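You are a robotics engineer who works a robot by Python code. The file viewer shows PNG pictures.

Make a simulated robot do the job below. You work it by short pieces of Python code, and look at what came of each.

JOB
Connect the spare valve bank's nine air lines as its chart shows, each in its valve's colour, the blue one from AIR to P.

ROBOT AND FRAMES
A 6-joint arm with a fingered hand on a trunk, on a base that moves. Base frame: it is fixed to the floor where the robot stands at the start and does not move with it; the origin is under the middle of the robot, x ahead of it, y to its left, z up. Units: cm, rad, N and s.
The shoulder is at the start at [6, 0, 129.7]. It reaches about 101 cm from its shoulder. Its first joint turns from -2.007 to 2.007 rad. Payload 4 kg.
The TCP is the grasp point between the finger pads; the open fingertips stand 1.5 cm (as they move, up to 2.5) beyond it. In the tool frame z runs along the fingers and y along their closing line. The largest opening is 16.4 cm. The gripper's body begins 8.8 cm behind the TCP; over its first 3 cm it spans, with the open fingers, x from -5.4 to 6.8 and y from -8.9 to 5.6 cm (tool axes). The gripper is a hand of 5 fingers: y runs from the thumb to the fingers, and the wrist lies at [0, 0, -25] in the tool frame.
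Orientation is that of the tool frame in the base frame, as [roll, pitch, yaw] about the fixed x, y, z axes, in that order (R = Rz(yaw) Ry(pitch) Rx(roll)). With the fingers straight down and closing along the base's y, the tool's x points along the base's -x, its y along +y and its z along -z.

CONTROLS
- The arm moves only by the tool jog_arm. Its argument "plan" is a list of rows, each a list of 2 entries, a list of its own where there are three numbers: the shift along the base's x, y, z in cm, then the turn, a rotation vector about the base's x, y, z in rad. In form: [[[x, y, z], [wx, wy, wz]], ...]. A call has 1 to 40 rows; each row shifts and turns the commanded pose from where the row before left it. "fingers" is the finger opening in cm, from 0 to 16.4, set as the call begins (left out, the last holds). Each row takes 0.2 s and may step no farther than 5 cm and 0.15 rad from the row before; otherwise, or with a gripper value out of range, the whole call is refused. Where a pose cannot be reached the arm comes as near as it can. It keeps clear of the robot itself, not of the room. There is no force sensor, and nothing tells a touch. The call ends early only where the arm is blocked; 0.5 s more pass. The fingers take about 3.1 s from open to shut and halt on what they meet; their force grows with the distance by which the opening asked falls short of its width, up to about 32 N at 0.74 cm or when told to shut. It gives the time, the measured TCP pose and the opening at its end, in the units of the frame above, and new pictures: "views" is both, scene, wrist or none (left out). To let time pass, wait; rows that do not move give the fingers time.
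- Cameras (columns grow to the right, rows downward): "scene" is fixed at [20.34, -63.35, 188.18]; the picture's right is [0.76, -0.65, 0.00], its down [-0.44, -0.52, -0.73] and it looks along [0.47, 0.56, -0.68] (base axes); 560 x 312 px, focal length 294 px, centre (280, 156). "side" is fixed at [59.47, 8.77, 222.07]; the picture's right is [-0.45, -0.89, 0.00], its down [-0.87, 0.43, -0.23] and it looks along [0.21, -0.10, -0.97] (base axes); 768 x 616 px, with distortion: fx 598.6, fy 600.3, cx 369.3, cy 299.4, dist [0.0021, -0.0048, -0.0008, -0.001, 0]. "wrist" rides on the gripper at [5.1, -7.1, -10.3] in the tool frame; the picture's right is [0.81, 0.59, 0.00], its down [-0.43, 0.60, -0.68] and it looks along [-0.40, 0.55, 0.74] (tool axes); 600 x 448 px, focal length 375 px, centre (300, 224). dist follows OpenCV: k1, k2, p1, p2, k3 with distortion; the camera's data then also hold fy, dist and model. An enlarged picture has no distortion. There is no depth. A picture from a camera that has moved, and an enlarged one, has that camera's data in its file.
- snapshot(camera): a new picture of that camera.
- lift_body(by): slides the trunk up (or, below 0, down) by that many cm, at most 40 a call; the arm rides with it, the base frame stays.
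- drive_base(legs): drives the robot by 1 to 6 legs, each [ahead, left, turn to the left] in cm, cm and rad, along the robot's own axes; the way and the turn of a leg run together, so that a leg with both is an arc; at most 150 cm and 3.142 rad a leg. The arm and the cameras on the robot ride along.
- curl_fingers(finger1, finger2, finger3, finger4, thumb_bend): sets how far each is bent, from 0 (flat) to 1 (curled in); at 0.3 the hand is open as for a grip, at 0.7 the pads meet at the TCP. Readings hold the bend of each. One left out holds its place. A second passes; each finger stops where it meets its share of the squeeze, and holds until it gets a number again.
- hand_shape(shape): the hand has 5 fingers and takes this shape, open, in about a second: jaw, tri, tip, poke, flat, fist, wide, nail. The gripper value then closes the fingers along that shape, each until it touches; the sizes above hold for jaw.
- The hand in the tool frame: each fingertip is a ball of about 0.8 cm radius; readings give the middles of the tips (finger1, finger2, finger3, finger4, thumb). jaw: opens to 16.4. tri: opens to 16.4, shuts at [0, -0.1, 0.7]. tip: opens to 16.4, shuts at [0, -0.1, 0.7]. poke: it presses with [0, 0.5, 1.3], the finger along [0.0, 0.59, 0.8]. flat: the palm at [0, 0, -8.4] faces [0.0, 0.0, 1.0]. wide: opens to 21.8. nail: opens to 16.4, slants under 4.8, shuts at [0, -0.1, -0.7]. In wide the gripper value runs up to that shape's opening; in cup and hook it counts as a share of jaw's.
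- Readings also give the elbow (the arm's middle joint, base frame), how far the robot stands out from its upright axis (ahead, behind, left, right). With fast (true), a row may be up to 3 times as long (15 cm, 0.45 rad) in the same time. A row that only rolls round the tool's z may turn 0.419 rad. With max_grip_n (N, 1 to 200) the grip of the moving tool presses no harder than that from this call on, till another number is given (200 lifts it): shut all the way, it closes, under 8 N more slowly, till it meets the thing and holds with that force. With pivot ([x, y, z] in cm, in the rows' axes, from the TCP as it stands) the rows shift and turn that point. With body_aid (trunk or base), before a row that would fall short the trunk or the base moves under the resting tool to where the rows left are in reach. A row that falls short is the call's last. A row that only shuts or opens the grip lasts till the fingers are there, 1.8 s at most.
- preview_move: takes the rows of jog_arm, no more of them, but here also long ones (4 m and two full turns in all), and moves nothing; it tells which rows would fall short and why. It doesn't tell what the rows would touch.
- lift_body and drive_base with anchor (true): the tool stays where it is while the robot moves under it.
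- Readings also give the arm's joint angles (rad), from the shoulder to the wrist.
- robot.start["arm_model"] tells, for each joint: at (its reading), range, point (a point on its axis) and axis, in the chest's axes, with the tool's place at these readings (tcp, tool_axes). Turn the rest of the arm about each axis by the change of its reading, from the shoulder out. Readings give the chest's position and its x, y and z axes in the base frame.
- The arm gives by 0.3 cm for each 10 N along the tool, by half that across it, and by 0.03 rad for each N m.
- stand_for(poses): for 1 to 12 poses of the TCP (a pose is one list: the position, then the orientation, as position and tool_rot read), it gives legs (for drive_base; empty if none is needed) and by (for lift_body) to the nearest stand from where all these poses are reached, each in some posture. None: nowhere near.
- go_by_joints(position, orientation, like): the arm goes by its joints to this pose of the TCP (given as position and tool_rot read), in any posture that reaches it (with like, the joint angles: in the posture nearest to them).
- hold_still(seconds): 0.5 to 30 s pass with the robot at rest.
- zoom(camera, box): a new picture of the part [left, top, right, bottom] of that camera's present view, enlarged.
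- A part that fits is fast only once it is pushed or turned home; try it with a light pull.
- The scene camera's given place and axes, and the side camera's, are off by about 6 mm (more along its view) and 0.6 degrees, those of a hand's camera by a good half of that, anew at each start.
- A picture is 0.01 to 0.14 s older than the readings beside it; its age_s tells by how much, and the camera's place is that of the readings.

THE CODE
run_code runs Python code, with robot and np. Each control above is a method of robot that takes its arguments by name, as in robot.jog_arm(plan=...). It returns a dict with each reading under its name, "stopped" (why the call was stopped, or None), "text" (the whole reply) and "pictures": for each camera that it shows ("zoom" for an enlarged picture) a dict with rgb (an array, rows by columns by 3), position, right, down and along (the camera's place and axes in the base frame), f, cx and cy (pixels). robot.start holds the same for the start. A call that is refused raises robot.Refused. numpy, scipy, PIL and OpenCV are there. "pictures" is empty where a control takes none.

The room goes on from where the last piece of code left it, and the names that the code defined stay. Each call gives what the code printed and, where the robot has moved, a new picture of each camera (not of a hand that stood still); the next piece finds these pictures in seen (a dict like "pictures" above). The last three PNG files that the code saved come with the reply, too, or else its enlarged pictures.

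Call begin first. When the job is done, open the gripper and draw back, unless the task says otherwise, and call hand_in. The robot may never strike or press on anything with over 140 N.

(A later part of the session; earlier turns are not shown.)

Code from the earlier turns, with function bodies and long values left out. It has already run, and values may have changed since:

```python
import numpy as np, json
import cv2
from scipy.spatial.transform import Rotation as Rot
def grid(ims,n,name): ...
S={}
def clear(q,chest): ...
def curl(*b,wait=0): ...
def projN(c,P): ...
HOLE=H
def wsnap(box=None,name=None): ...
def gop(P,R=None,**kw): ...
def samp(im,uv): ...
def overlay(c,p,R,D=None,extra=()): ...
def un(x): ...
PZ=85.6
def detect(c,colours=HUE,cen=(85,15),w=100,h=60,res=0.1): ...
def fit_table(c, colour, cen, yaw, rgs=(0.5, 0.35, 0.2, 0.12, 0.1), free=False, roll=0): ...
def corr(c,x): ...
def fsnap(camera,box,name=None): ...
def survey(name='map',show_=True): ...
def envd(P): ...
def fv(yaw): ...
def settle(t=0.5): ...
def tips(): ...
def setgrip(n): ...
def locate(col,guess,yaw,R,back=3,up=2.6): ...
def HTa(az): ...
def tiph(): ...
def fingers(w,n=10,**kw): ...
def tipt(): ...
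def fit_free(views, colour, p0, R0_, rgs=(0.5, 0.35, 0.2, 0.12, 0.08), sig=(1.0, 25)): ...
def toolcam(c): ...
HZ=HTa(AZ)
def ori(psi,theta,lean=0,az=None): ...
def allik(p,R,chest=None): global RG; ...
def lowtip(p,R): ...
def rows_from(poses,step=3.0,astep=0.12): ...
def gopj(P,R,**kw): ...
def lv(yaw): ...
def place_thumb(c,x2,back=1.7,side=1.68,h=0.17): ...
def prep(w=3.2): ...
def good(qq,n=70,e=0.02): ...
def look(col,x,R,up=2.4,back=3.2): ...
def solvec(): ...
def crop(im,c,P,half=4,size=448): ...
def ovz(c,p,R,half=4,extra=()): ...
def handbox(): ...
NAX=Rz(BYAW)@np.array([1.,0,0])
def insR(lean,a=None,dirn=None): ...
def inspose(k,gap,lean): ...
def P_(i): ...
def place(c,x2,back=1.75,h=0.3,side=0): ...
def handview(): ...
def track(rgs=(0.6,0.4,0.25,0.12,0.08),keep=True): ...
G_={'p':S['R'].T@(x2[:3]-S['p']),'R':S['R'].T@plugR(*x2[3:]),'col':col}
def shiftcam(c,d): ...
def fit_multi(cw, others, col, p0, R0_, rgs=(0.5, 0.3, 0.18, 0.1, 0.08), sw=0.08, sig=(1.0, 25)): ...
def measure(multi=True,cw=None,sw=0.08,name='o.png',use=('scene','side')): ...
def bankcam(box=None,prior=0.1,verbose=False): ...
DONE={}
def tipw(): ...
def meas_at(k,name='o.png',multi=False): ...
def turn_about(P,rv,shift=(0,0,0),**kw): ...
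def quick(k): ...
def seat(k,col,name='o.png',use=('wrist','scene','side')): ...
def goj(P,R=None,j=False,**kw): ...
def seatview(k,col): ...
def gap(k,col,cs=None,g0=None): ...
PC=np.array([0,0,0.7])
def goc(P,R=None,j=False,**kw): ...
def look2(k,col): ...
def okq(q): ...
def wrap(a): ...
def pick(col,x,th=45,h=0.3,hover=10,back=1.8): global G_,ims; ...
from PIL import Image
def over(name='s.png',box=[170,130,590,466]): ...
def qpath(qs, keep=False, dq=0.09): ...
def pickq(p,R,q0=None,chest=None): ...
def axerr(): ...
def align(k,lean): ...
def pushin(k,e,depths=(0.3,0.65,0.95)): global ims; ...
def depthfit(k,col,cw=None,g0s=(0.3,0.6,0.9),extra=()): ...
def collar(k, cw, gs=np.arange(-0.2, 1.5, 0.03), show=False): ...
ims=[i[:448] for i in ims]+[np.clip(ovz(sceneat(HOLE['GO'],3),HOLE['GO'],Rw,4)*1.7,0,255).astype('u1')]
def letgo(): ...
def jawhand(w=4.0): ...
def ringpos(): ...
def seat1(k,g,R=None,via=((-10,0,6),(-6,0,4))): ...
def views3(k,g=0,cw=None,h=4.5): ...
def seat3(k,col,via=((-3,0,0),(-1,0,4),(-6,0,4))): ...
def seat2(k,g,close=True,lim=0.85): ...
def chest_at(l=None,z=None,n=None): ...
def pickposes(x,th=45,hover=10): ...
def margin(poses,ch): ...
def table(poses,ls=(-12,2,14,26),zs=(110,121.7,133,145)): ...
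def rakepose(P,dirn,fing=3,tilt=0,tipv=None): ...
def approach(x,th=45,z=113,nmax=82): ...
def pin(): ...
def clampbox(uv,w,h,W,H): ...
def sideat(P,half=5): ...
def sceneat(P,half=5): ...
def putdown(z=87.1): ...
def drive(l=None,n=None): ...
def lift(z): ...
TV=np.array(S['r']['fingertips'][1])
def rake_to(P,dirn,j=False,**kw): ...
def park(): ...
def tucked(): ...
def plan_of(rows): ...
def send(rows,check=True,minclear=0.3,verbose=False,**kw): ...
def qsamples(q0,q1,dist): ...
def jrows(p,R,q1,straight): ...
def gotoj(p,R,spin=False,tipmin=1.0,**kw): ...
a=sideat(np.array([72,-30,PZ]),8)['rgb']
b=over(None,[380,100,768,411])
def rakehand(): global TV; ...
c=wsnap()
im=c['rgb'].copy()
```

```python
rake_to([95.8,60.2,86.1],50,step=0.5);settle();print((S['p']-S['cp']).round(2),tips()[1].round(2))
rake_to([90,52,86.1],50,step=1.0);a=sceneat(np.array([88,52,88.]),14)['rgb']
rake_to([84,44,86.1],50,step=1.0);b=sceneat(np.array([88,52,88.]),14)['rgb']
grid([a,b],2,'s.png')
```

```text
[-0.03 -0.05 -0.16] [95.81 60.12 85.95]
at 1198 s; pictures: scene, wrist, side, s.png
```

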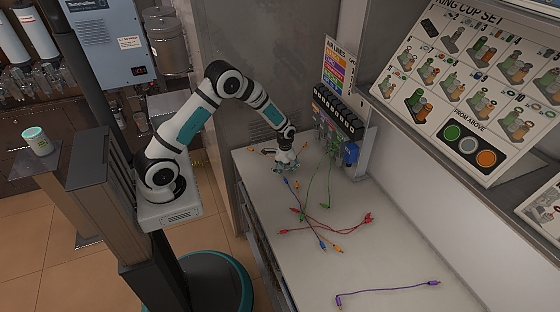

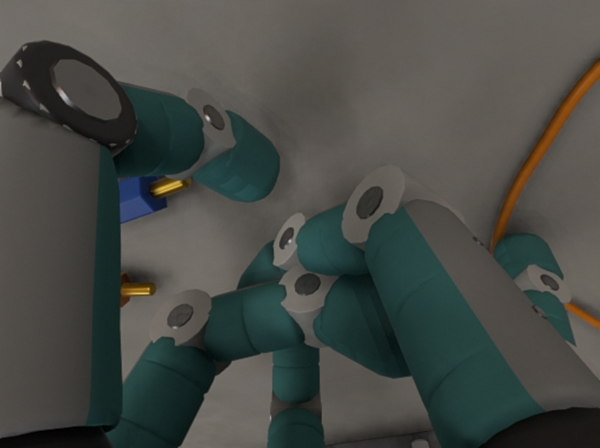

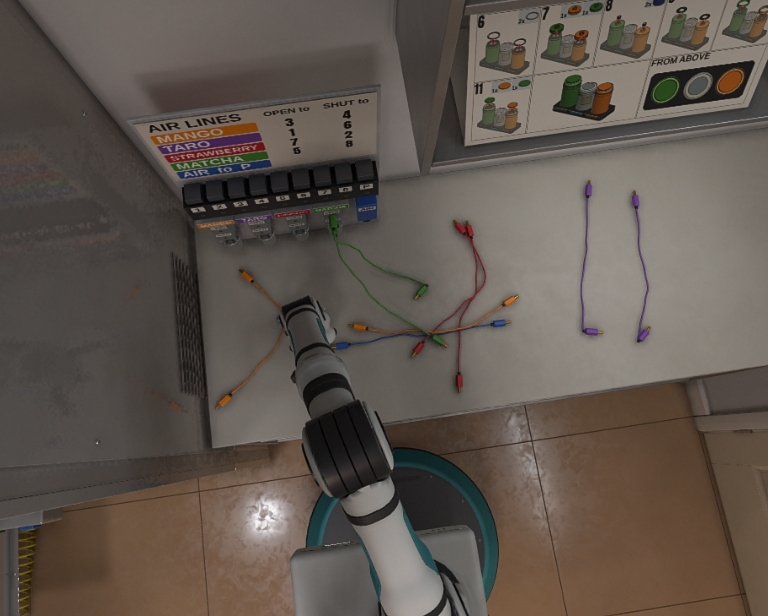

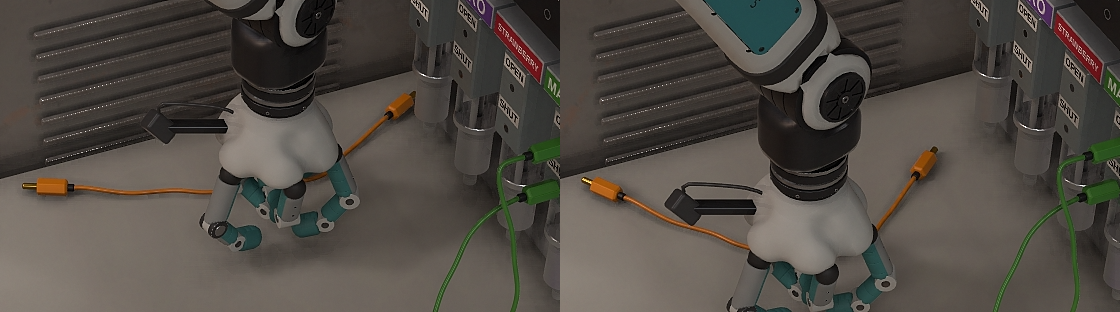

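```python
rake_to([84,44,86.1],20,astep=0.08);rake_to([84,44,86.1],0,astep=0.08);rake_to([79,42.5,86.1],0,step=1.0);rake_to([80,42.5,86.1],0);rake_to([80,42.5,100],0,step=2)
park();out=survey()
```

```text
0 blue [76.25 32.41] 90.1 (161, 0.01)
1 blue [76.23 -6.84] -89.9 (152, 0.01)
2 green [85.59 11.87] 128.7 (148, 0.019)
3 green [73.56  8.2 ] -131.7 (160, 0.014)
4 orange [66.68 60.48] 104.6 (162, 0.018)
5 orange [93.23 47.9 ] 27.4 (150, 0.026)
6 orange [80.39 27.7 ] 70.4 (161, 0.03)
7 orange [ 81.56 -10.03] -66.0 (152, 0.009)
8 red [72.34 14.73] 133.0 (158, 0.021)
9 red [63.25  6.11] 172.0 (162, 0.014)
at 1213 s; pictures: scene, wrist, side, map.png
```

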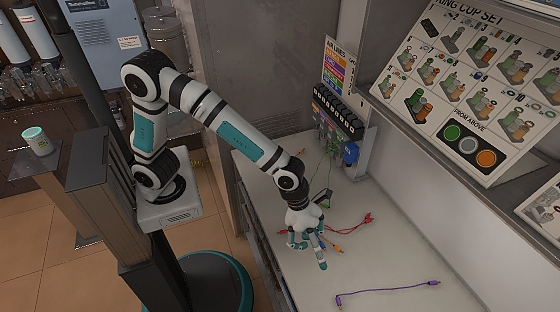

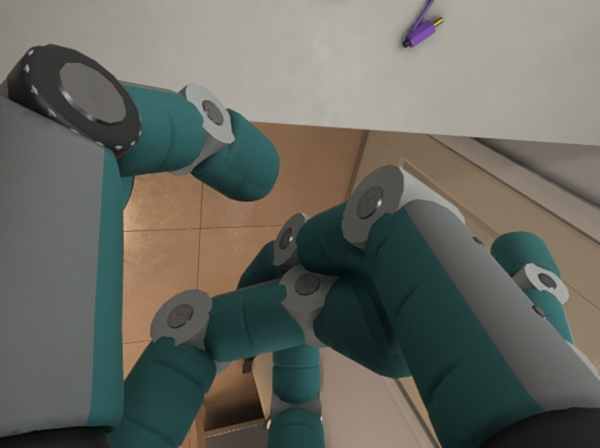

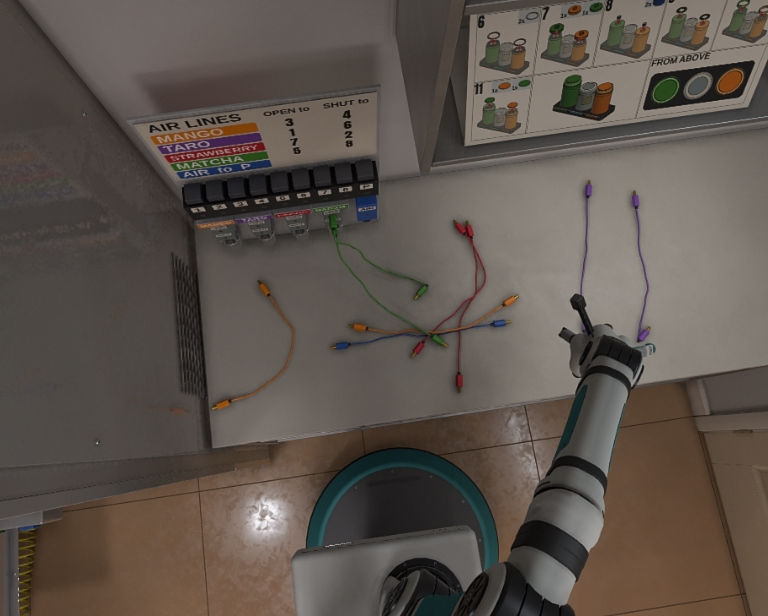

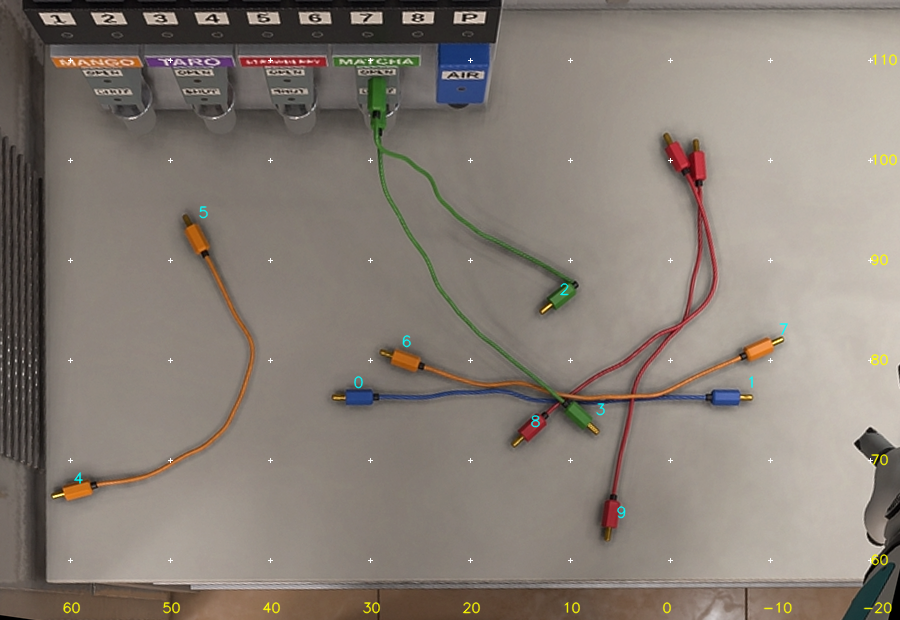

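```python
import time;t0=time.time()
def beststand(poses,ls=(-12,2,14,28,40),zs=(112,122,134,145),need=1.0):
    best=(-9,None,None,None)
    for l in ls:
        for z in zs:
            m,q,cl=margin(poses,chest_at(l,z))
            if q is not None and cl[0]>need and m>best[0]: best=(round(m,2),l,z,round(cl[0],1))
    return best
for n,l in ((68,50),(68,43),(70,33),(75,20)):
    print((n,l),[(hd,beststand(pickposes(np.array([n,l,PZ,hd,0,0]))[:1],ls=(2,22,40),zs=(122,134,145))[:3]) for hd in (-110,-130,-150,-170,170,140)])
print(time.time()-t0)
Image.fromarray(a[:10,:10]).save('s.png')
```

```text
(68, 50) [(-110, (-9, None, None)), (-130, (-9, None, None)), (-150, (-9, None, None)), (-170, (-9, None, None)), (170, (np.float64(0.05), 40, 134)), (140, (np.float64(0.2), 22, 134))]
(68, 43) [(-110, (-9, None, None)), (-130, (-9, None, None)), (-150, (-9, None, None)), (-170, (np.float64(0.08), 40, 134)), (170, (np.float64(0.06), 40, 134)), (140, (np.float64(0.21), 22, 134))]
(70, 33) [(-110, (np.float64(0.51), 40, 145)), (-130, (np.float64(0.34), 40, 134)), (-150, (np.float64(0.16), 40, 134)), (-170, (np.float64(0.05), 40, 134)), (170, (np.float64(-0.01), 40, 134)), (140, (np.float64(0.14), 22, 134))]
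(75, 20) [(-110, (np.float64(0.52), 40, 145)), (-130, (np.float64(0.32), 40, 134)), (-150, (np.float64(0.09), 40, 134)), (-170, (-9, None, None)), (170, (-9, None, None)), (140, (np.float64(0.01), 2, 134))]
10.095430612564087
at 1213 s; pictures: s.png
```

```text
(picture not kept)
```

```python
G0={'p':HZ@np.array([0.45,0.5,1.85]),'R':HZ@np.c_[[0.69,0,0.72],[0,-1,0],[0.72,0,-0.69]]}
def insinfo(k,lean,l,z,G=G0):
    global G_
    old=G_;G_=G
    try: ps=[inspose(k,g,lean) for g in (8,-1)]
    finally: G_=old
    ch=chest_at(l,z);js=[];ms=[];cl=99
    for p in ps:
        m,q,c=margin([p],ch)
        if q is None: return None
        js.append(abs(q[5]));ms.append(m);cl=min(cl,c[0])
    Rs=ori(0,86,0,az=342);m2,q,c2=margin([(HOLE[k]+[-d,0,h]-Rs@PC,Rs) for d,h in ((10,6),(1.5,0))],ch)
    return round(min(js),2),round(min(ms),2),round(cl,1),round(m2,2),round(c2[0],1) if c2 else None
for k,lean in (('MS',25),('TS',15)):
    for z in (110,122,134):
        print(k,z,[(l,tuple(map(float,filter(lambda v:v is not None,insinfo(k,lean,l,z) or ())))) for l in (2,12,22,40)])
Image.fromarray(a[:10,:10]).save('s.png')
```

```text
MS 110 [(2, (0.32, 0.37, 3.9, 0.38, 2.2)), (12, (0.19, 0.41, 3.9, 0.38, 2.2)), (22, (0.06, -0.12, 3.9, 0.38, 2.2)), (40, (0.23, 0.5, 3.9, 0.33, 2.2))]
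MS 122 [(2, (0.25, 0.61, 3.9, 0.32, 2.2)), (12, (0.13, 0.87, 3.9, 0.28, 2.2)), (22, (0.15, 0.68, 3.9, 0.23, 2.2)), (40, (0.31, 0.28, 3.9, 0.15, 2.2))]
MS 134 [(2, (0.22, 0.47, 3.9, -9.0)), (12, (0.21, 0.81, 3.9, 0.21, 2.2)), (22, (0.3, 0.78, 3.9, 0.14, 2.2)), (40, (0.44, 0.11, 3.9, -0.01, 2.2))]
TS 110 [(2, (0.38, 0.46, 4.2, 0.38, 7.4)), (12, (0.24, 0.48, 4.2, 0.38, 7.4)), (22, (0.1, 0.21, 4.2, 0.38, 7.4)), (40, (0.18, 0.5, 4.2, 0.28, 7.4))]
TS 122 [(2, (0.3, 0.78, 4.2, 0.29, 7.4)), (12, (0.17, 0.77, 4.2, 0.25, 7.4)), (22, (0.12, 0.61, 4.2, 0.2, 7.4)), (40, (0.23, 0.28, 4.2, 0.13, 7.4))]
TS 134 [(2, (0.27, 0.67, 4.2, 0.23, 7.4)), (12, (0.24, 0.86, 4.2, 0.15, 7.4)), (22, (0.27, 0.7, 4.2, 0.07, 7.4)), (40, (0.37, 0.24, 4.2, -0.04, 7.4))]
at 1213 s; pictures: s.png
```

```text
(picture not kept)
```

```python
x=P_(5);print(margin(pickposes(x),chest_at(2)))
gopj([72,5,114],ori(0,40,5),spin=True);drive(2,20.5)
prep(3.0);approach(x,nmax=82,z=108);pick('orange',x)
```

```text
(np.float64(0.8760726522442519), array([-0.602,  1.142,  0.   ,  1.326, -0.226, -0.119,  1.578]), (np.float64(3.0544814230054955), 'palm', 'table'))
chest [ 20.51   1.97 121.68] -0.2 None
f1[-1.24, 0.94, -2.72] f2[1.83, 1.4, -0.72] f3[-0.72, 2.23, -0.87] f4[2.13, 0.0, -5.13] th[-0.69, -2.2, -0.74] [0.89, 0.68, 0.68, 1.0, 0.58]
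joint path, off the line by 14.6
Traceback (most recent call last):
  File "code50", line 10, in look
    gop(x[:3]-back*fv(x[3])+[0,0,up],R);settle()
    ~~~^^^^^^^^^^^^^^^^^^^^^^^^^^^^^^^^
  File "code19", line 6, in gop
    return goto(np.array(P,float)-R@PINT,R,**kw)
  File "code11", line 56, in goto
    return send(path(S['cp'],S['cR'],np.array(p,float),R,step,astep,rv),**kw)
  File "code111", line 6, in send
    raise RuntimeError('plan refused: '+str({k:s[k] for k in('q','err','jump','clear','j6')}))
RuntimeError: plan refused: {'q': array([-0.602,  1.053,  0.   ,  1.446,  2.862,  0.151, -1.61 ]), 'err': np.float64(0.10197441659468376), 'jump': np.float64(0.19327490717622497), 'clear': (np.float64(5.114642575897233), 'palm', 'table'), 'j6': np.float64(0.09432468669700428)}
at 1245 s; pictures: scene, wrist, side
```

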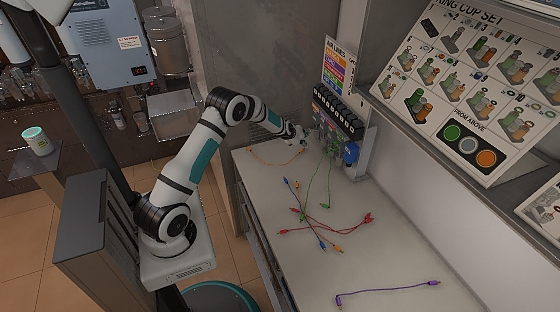

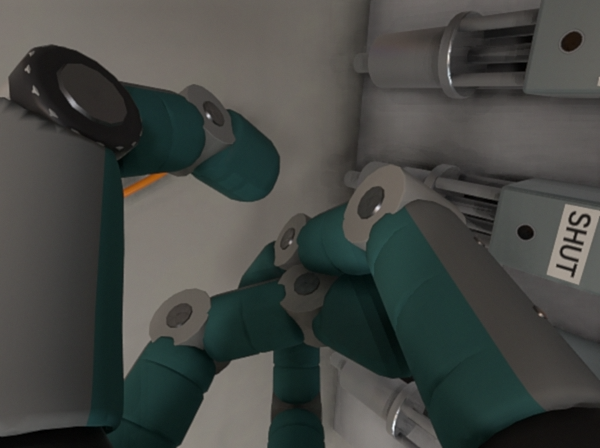

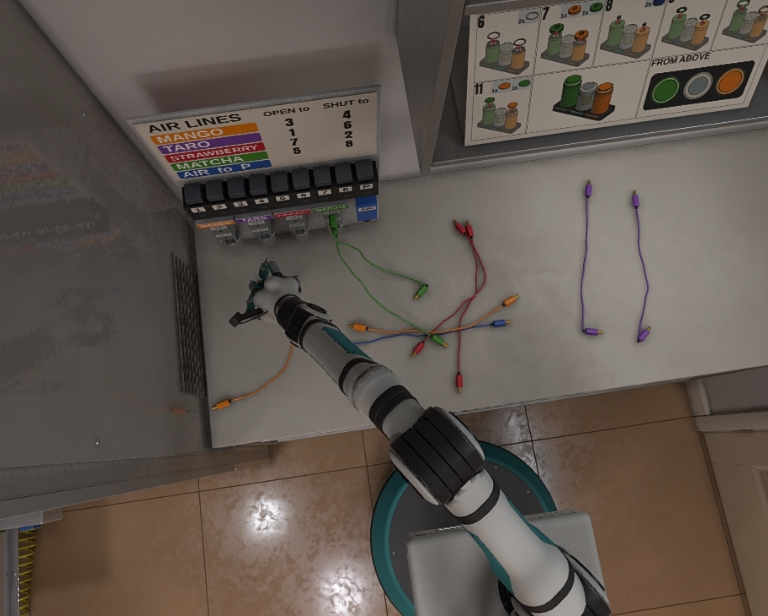

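```python
print(S['q'])
for l,z in ((2,104),(2,112),(2,122),(2,130),(12,122),(12,132),(22,122)):
    print(l,z,[allik(*p,chest_at(l,z))[0][4:].round(2).tolist() for p in pickposes(x)],margin(pickposes(x),chest_at(l,z))[0].round(2) if margin(pickposes(x),chest_at(l,z))[1] is not None else None)
Image.fromarray(a[:10,:10]).save('s.png')
```

```text
[-0.6    0.894  0.     1.513  2.663  0.058 -1.312]
2 104 [[0.26, 0.11, 1.1], [0.1, 0.24, 1.25]] 0.92
2 112 [[1.91, 0.03, -0.56], [0.26, 0.1, 1.1]] 0.95
2 122 [[2.91, 0.12, -1.56], [2.74, 0.06, -1.38]] 0.87
2 130 [[2.98, 0.17, -1.63], [2.98, 0.15, -1.62]] 0.73
12 122 [[2.62, 0.27, -1.39], [2.43, 0.2, -1.19]] 0.44
12 132 [[2.73, 0.33, -1.5], [2.7, 0.31, -1.47]] 0.92
22 122 [[2.42, 0.38, -1.33], [2.21, 0.32, -1.12]] 0.65
at 1245 s; pictures: s.png
```

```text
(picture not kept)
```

```python
def score(poses,ch,need=1.0):
    m,q,cl=margin(poses,ch)
    if q is None or cl[0]<need: return -9
    return min([m]+[abs(allik(p,R,ch)[0][5])*1.3 for p,R in poses])
def choose(poses,ls=(-12,2,12,22,32,40),zs=(112,122,134,145),ok=0.2):
    c=S['chest'][0];s=score(poses,S['chest'])
    if s>ok: return None,round(s,2)
    out=[(min(score(poses,chest_at(l,z)),0.3)-0.002*abs(l-c[1])-0.002*abs(z-c[2]),l,z) for l in ls for z in zs]
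    return max(out),round(s,2)
def stand(l=None,z=None):
    c=S['chest'][0]
    if z is not None and z>c[2]+1: lift(z)
    if l is not None and abs(l-c[1])>1.5: drive(l,20.5)
    if z is not None and z<S['chest'][0][2]-1: lift(z)
gopj([84,44,104],ori(0,35,5));gopj([76,22,112],ori(-10,30,5));drive(22,20.5)
print(choose(pickposes(x)))
gopj([82,42,106],ori(10,45,5));print(S['q']);pick('orange',x)
```

```text
chest [ 20.4   22.1  121.71] 0.0 None
(None, np.float64(0.41))
[-0.372  0.321  0.     2.189  0.469 -0.171  0.993]
look [93.06 48.04 85.85 27.85 -0.43  0.15] (119, 0.004)
down [-0.08 -0.33 -0.2 ] f1[-1.11, 0.88, -2.92] f2[1.83, 1.4, -0.72] f3[-0.71, 2.25, -0.86] f4[2.22, -0.04, -5.33] th[-0.69, -2.2, -0.74]
closed f1[-1.19, 0.88, -2.79] f2[1.44, 1.11, 0.23] f3[-0.19, 2.58, 0.42] f4[2.29, -0.03, -5.13] th[0.03, 0.07, -0.24]
lifted f1[-1.19, 0.88, -2.79] f2[1.19, 1.0, 0.13] f3[-0.37, 2.74, 0.49] f4[2.29, -0.03, -5.13] th[0.08, 0.34, -0.28]
measure: face [94.36 47.44 90.14] axis [ 0.829  0.484 -0.282] | hand [0.85 1.32 1.99] [0.48 0.04 0.88] alpha 29 [34, 14, 21] [-0.01 -0.09 -0.01]
at 1274 s; pictures: scene, wrist, side, look.png, o.png
```

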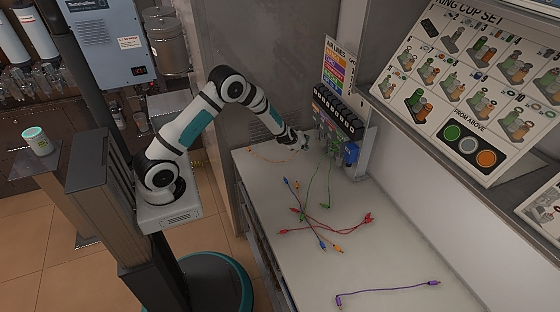

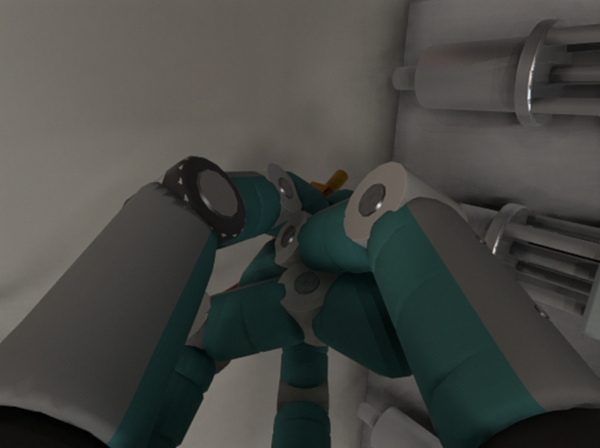

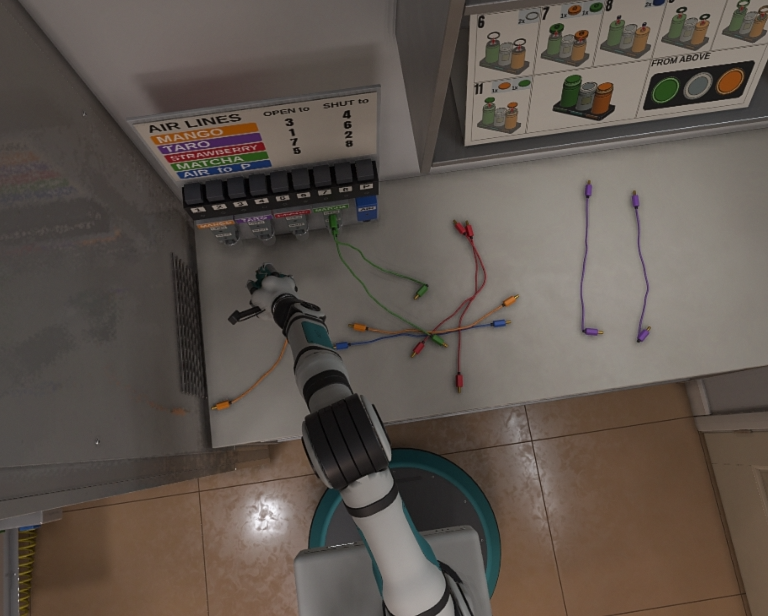

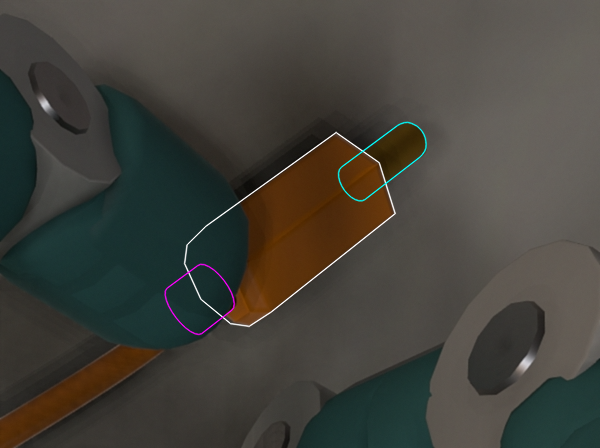

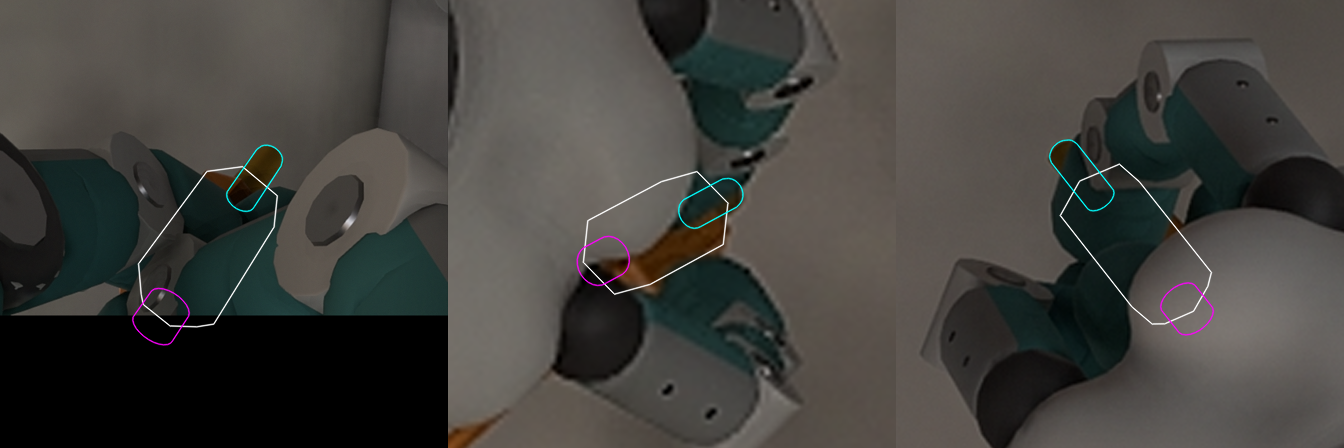

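```python
gopj([88,44,100],ori(5,48,5));gopj([84,36,106],ori(-25,50,5));settle();print(tiph())
measure()
```

```text
f1[-1.19, 0.88, -2.79] f2[1.19, 1.0, 0.13] f3[-0.37, 2.74, 0.49] f4[2.29, -0.03, -5.13] th[0.12, 0.31, -0.31]
measure: face [ 85.5   33.33 105.11] axis [ 0.916 -0.4    0.006] | hand [0.74 1.36 1.96] [ 0.64 -0.03  0.76] alpha 40 [52, 109, 48] [-0.02  0.   -0.17]
at 1280 s; pictures: scene, wrist, side, o.png
```

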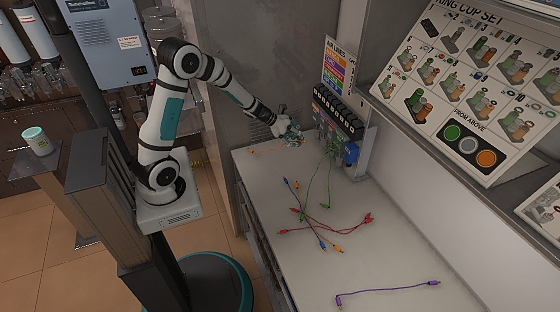

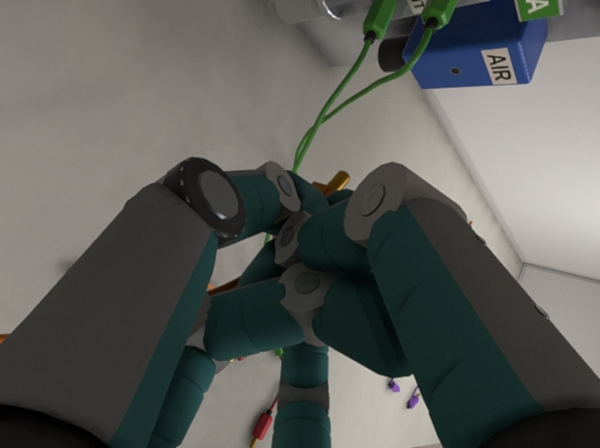

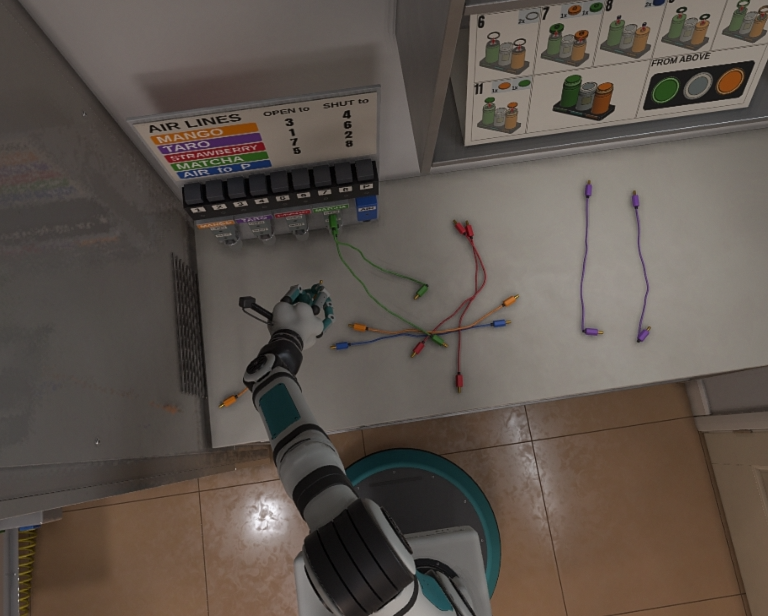

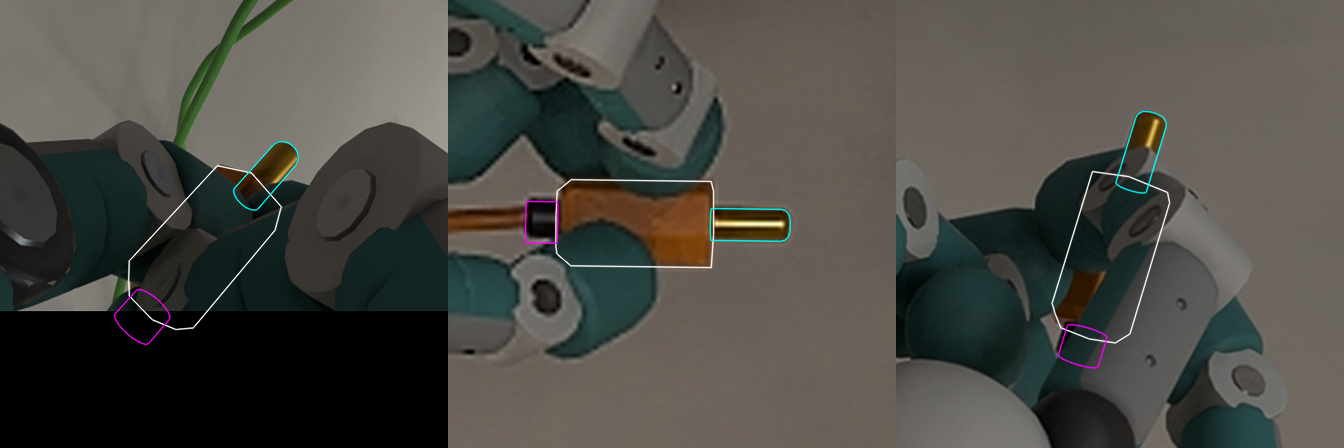

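```python
gopj([82,23,108],ori(-35,52,5))
p_,R_=inspose('MS',12,25);gotoj(p_+[0,-6,5],R_);p_,R_=inspose('MS',8,25);gotoj(p_,R_);settle();measure(name=None)
e=align('MS',25)
```

```text
measure: face [91.23 52.13 98.82] axis [ 1.    -0.006  0.018] | hand [0.72 1.67 2.37] [ 0.66 -0.03  0.75] alpha 41 [54, 59, 49] [-0.2   0.05 -0.  ]
holes ['MO', 'MS', 'TO', 'MS'] [-0.14 -0.05 -0.09] 0.3
measure: face [94.86 52.27 99.36] axis [ 1.    -0.019  0.006] | hand [0.73 1.52 2.18] [ 0.67 -0.02  0.74] alpha 42 [49, 61, 45] [-0.    0.07 -0.  ]
  tip-hole [-4.46 -0.08  0.01]
holes ['MO', 'MS', 'TO', 'MS'] [-0.15 -0.07 -0.04] 0.2
measure: face [97.79 52.24 99.38] axis [ 1.    -0.004 -0.007] | hand [0.74 1.54 2.22] [ 0.66 -0.02  0.75] alpha 41 [49, 53, 42] [-0.01  0.08 -0.  ]
  tip-hole [-1.53 -0.1   0.01]
holes ['MO', 'MS', 'MS'] [-0.06 -0.08 -0.06] 0.4
measure: face [98.78 52.4  99.38] axis [1.    0.013 0.009] | hand [0.73 1.51 2.16] [ 0.67 -0.03  0.74] alpha 42 [50, 34, 39] [0.   0.05 0.  ]
  tip-hole [-0.54  0.09  0.03]
axis err [-0.   0.5 -0.6] [-0.435  0.777  0.     1.653  0.202 -0.222  1.7  ]
at 1292 s; pictures: scene, wrist, side, o.png
```

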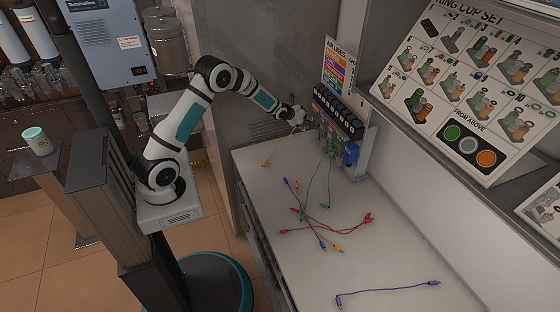

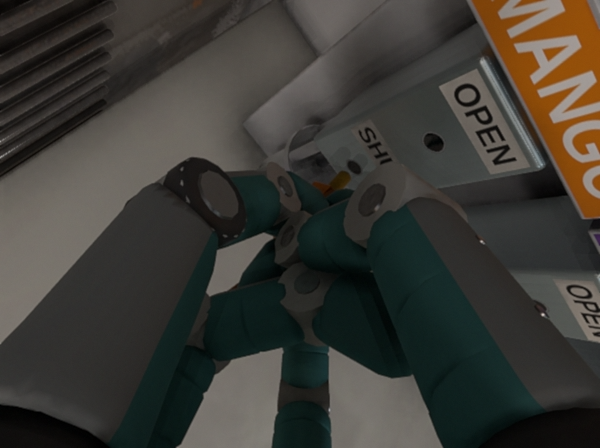

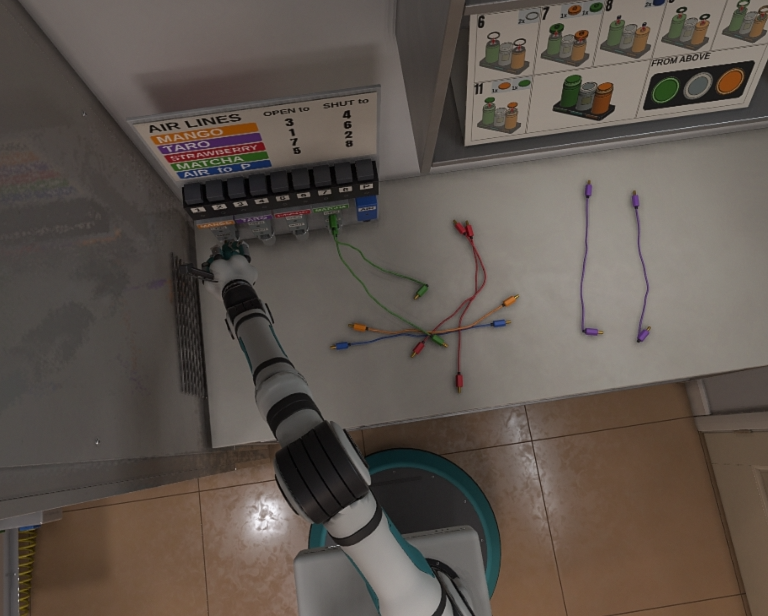

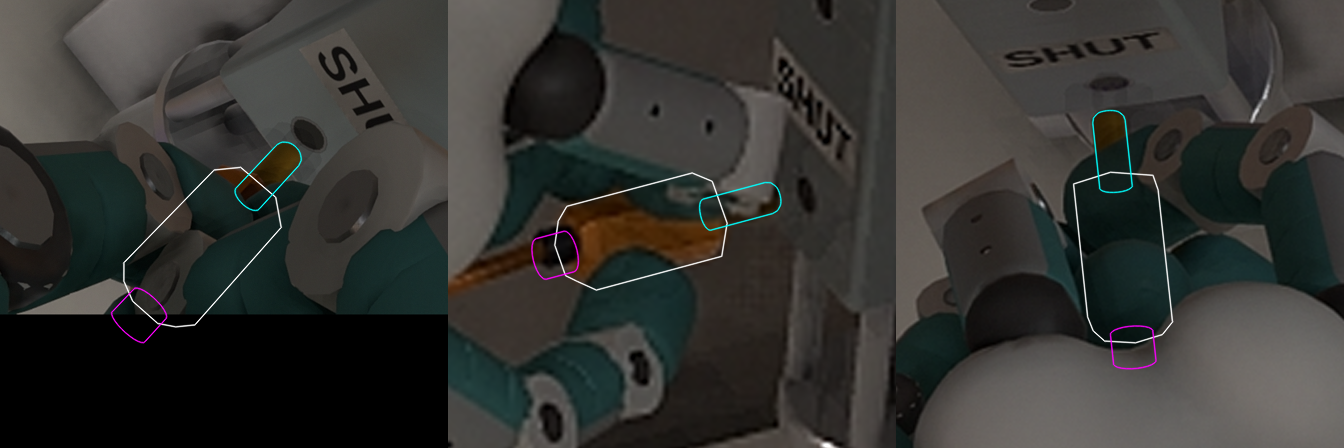

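```python
def quick(k):
    cw=wsnap([205,110,425,274]);p=HOLE[k]-0.55*NAX;R=cw['tR']@G_['R'];R=Rot.from_rotvec(np.cross(R[:,0],NAX)).as_matrix()@R
    pe=cw['tp']+cw['tR']@G_['p']
    print('  hand depth',(pe+R[:,0]*1.4-HOLE[k]).round(2),'dev',(cw['tp']-S['cp']).round(2),tiph()[22:70],tiph()[-24:])
    ims.append(np.vstack([np.clip(ovz(cw,p,R)*1.8,0,255).astype('u1')[80:380],np.clip(ovz(sceneat(p,3),p,R)*1.8,0,255).astype('u1')[80:380]]))
pushin('MS',e,depths=(0.35,0.7,1.0))
```

```text
hand depth [0.48 0.02 0.07] dev [-0.15 -0.1  -0.06]  f2[1.19, 1.0, 0.13] f3[-0.37, 2.74, 0.49] f4[2. 3] th[0.18, 0.42, -0.37]
  hand depth [0.75 0.02 0.06] dev [-0.23 -0.11 -0.07]  f2[1.19, 1.0, 0.13] f3[-0.37, 2.74, 0.49] f4[2. 3] th[0.15, 0.39, -0.37]
  hand depth [1.05 0.04 0.  ] dev [-0.23 -0.09 -0.12]  f2[1.19, 1.0, 0.13] f3[-0.46, 2.65, 0.52] f4[2. 3] th[0.17, 0.41, -0.25]
at 1296 s; pictures: scene, wrist, side, o.png
```

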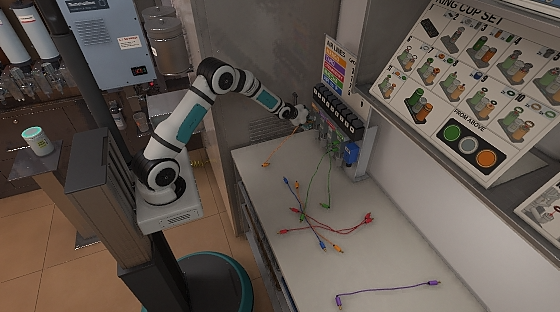

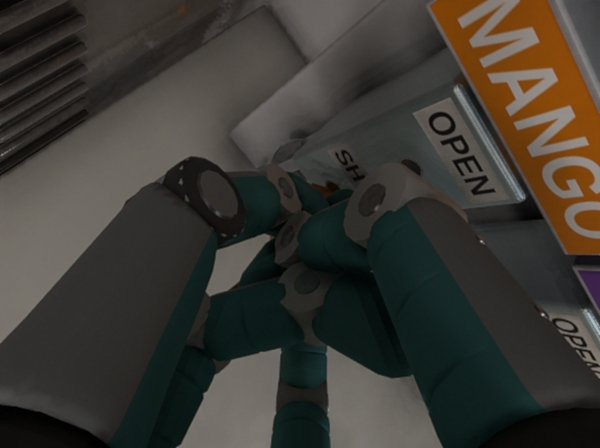

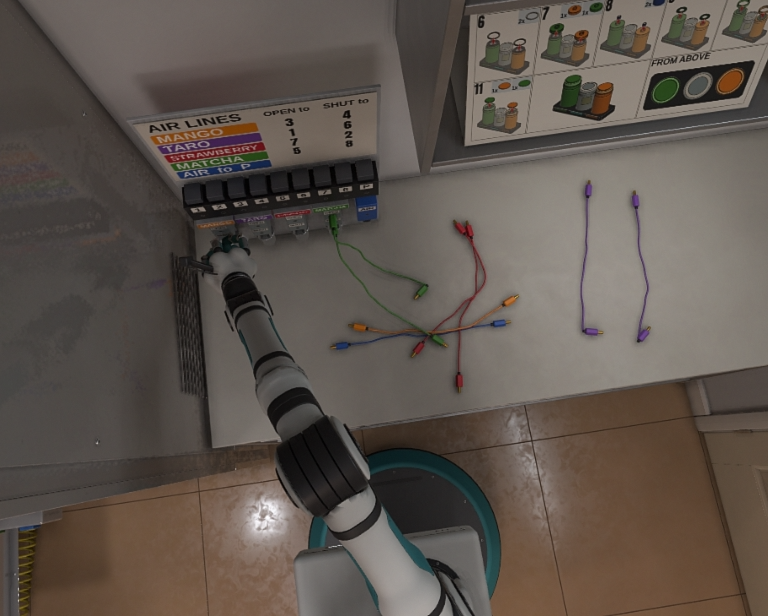

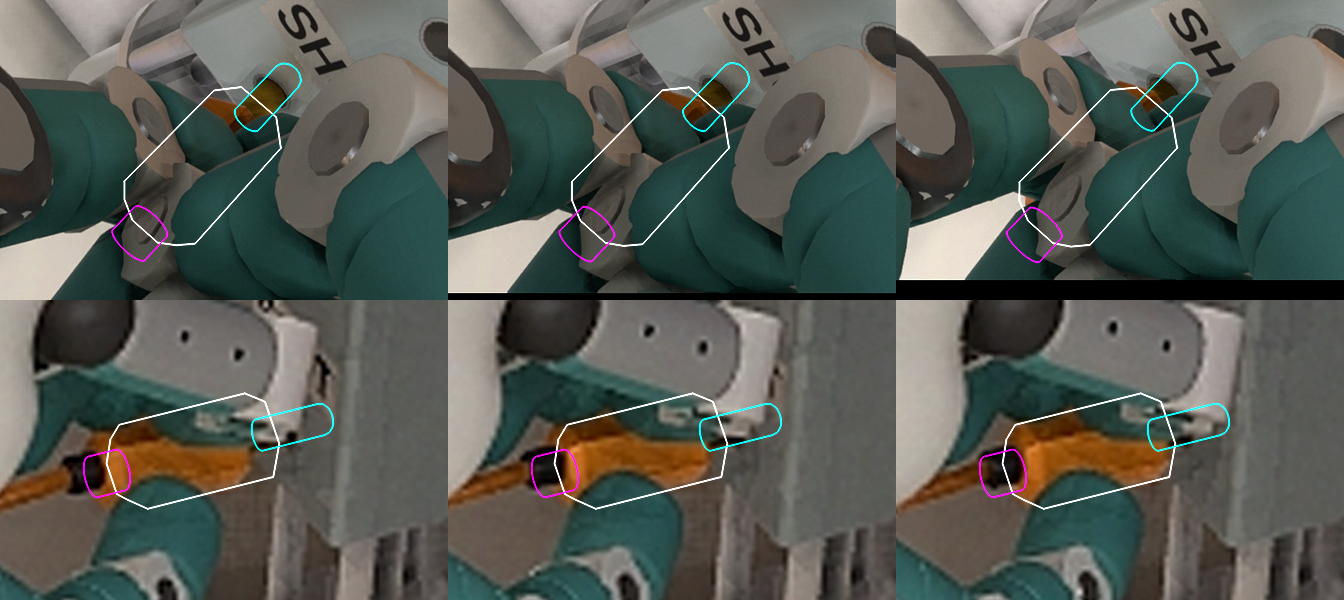

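```python
def gapk(k,col,g0=None):
    cs=[sideat(HOLE[k]-1.5*NAX,3),sceneat(HOLE[k]-1.5*NAX,3)];g=gap(k,col,cs,g0);print('gap',k,g);return g
def safe_for_fingers():
    P=pin();gopj([min(P[0],84),min(P[1],44),max(P[2],109)],S['cR'])
letgo();safe_for_fingers();g=gapk('MS','orange',0.5);im0=S['gapim'].copy()
assert 0.2<g[0]<0.85 and g[1]>70
jawhand();e,cw=seat1('MS',g[0]);grid([np.hstack(views3('MS',g[0])),im0],1,'o.png')
```

```text
f1[-1.14, 0.92, -2.67] f2[2.14, 1.52, 0.51] f3[-0.63, 2.68, 0.56] f4[2.29, -0.03, -5.13] th[-0.57, -1.53, 0.27] [-0.4  -0.16 -0.33]
gap MS (np.float64(0.66), 103, array([-3.3,  0.2,  4.7]))
holes ['MO', 'TS'] [-0.07 -0.08  0.04] 0.4
ring [-5.64 -0.22 -0.01] [-0.611  1.031  0.     1.688  0.675 -1.162  1.627]
holes ['MO'] [-0.01 -0.04  0.02] 0.1
ring [-2.59  0.03 -0.07] [-0.25 -0.25 -0.16] f1[2.65, -0.83, 0.57] f2[1.6, 2.18, 0.53] f3[-1.58, 2.17, 0.66] f4[-2.56, -0.9, 0.74] th[-0.01, -2.84, 0.53]
at 1320 s; pictures: scene, wrist, side, o.png
```

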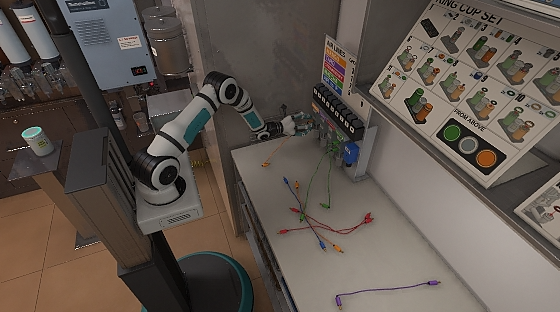

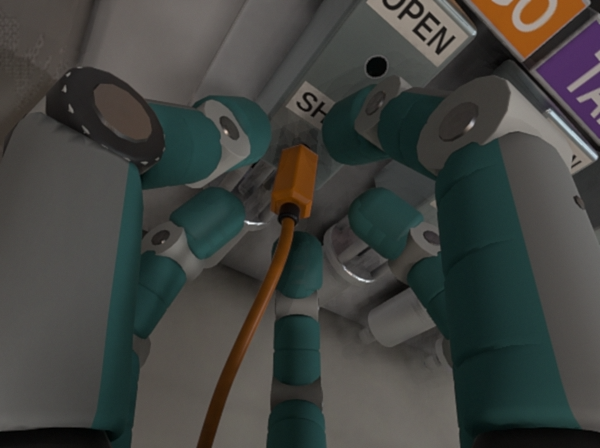

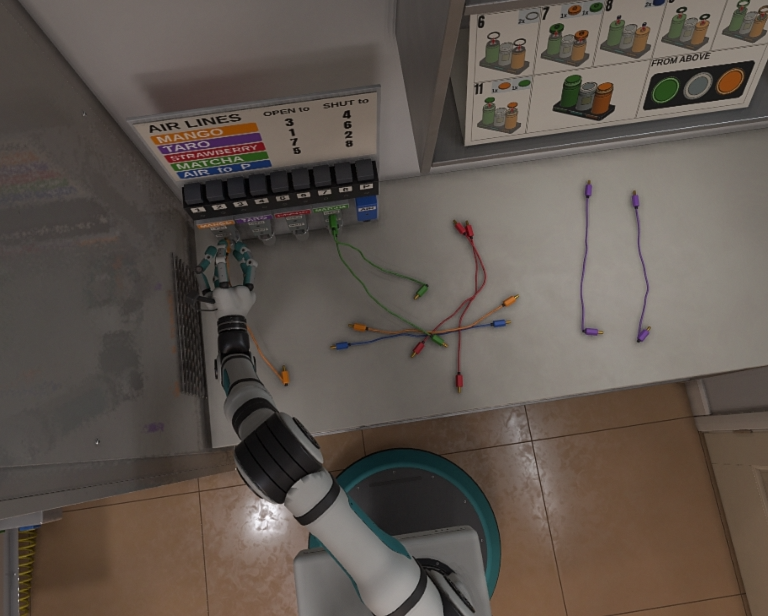

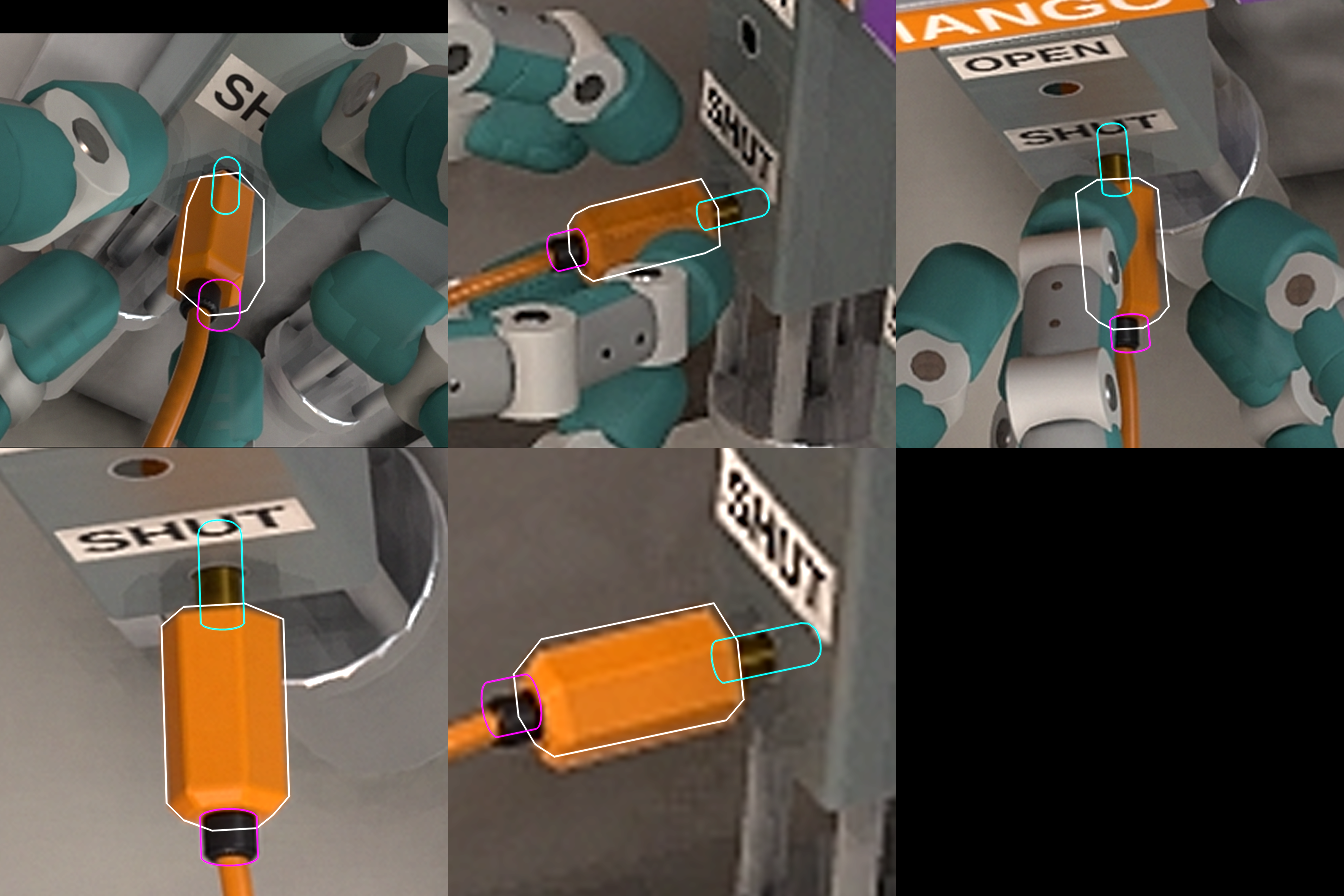

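```python
seat2('MS',g[0]);g=seat3('MS','orange')
if abs(g)<0.15: DONE['MS']='orange'
gopj([80,40,113],ori(0,50,5));park();out=survey()
```

```text
closed [1.1  1.17 1.26 1.14 1.1 ] [-0.28 -0.1  -0.18]
push (moved, give) [(0.03, -0.17), (0.21, -0.19), (0.37, -0.23), (0.53, -0.27), (0.59, -0.41), (0.8, -0.4), (0.82, -0.58), (0.84, -0.76), (0.85, -0.95)]
rest 0.80 pulled 0.75 back 0.77
gap MS (np.float64(-0.03), 100, array([ 0.1, -0.1,  0.2]))
joint path, off the line by 13.3
0 blue [76.25 32.41] 90.1 (161, 0.011)
1 blue [76.24 -6.84] -90.0 (152, 0.01)
2 green [85.59 11.87] 128.7 (148, 0.017)
3 green [73.57  8.2 ] -131.7 (160, 0.015)
4 orange [72.4  44.74] -2.1 (148, 0.026)
5 orange [80.39 27.7 ] 70.4 (161, 0.029)
6 orange [ 81.56 -10.03] -66.0 (152, 0.01)
7 red [72.34 14.73] 133.0 (158, 0.021)
8 red [63.26  6.11] 172.0 (162, 0.013)
at 1351 s; pictures: scene, wrist, side, o.png, map.png
```

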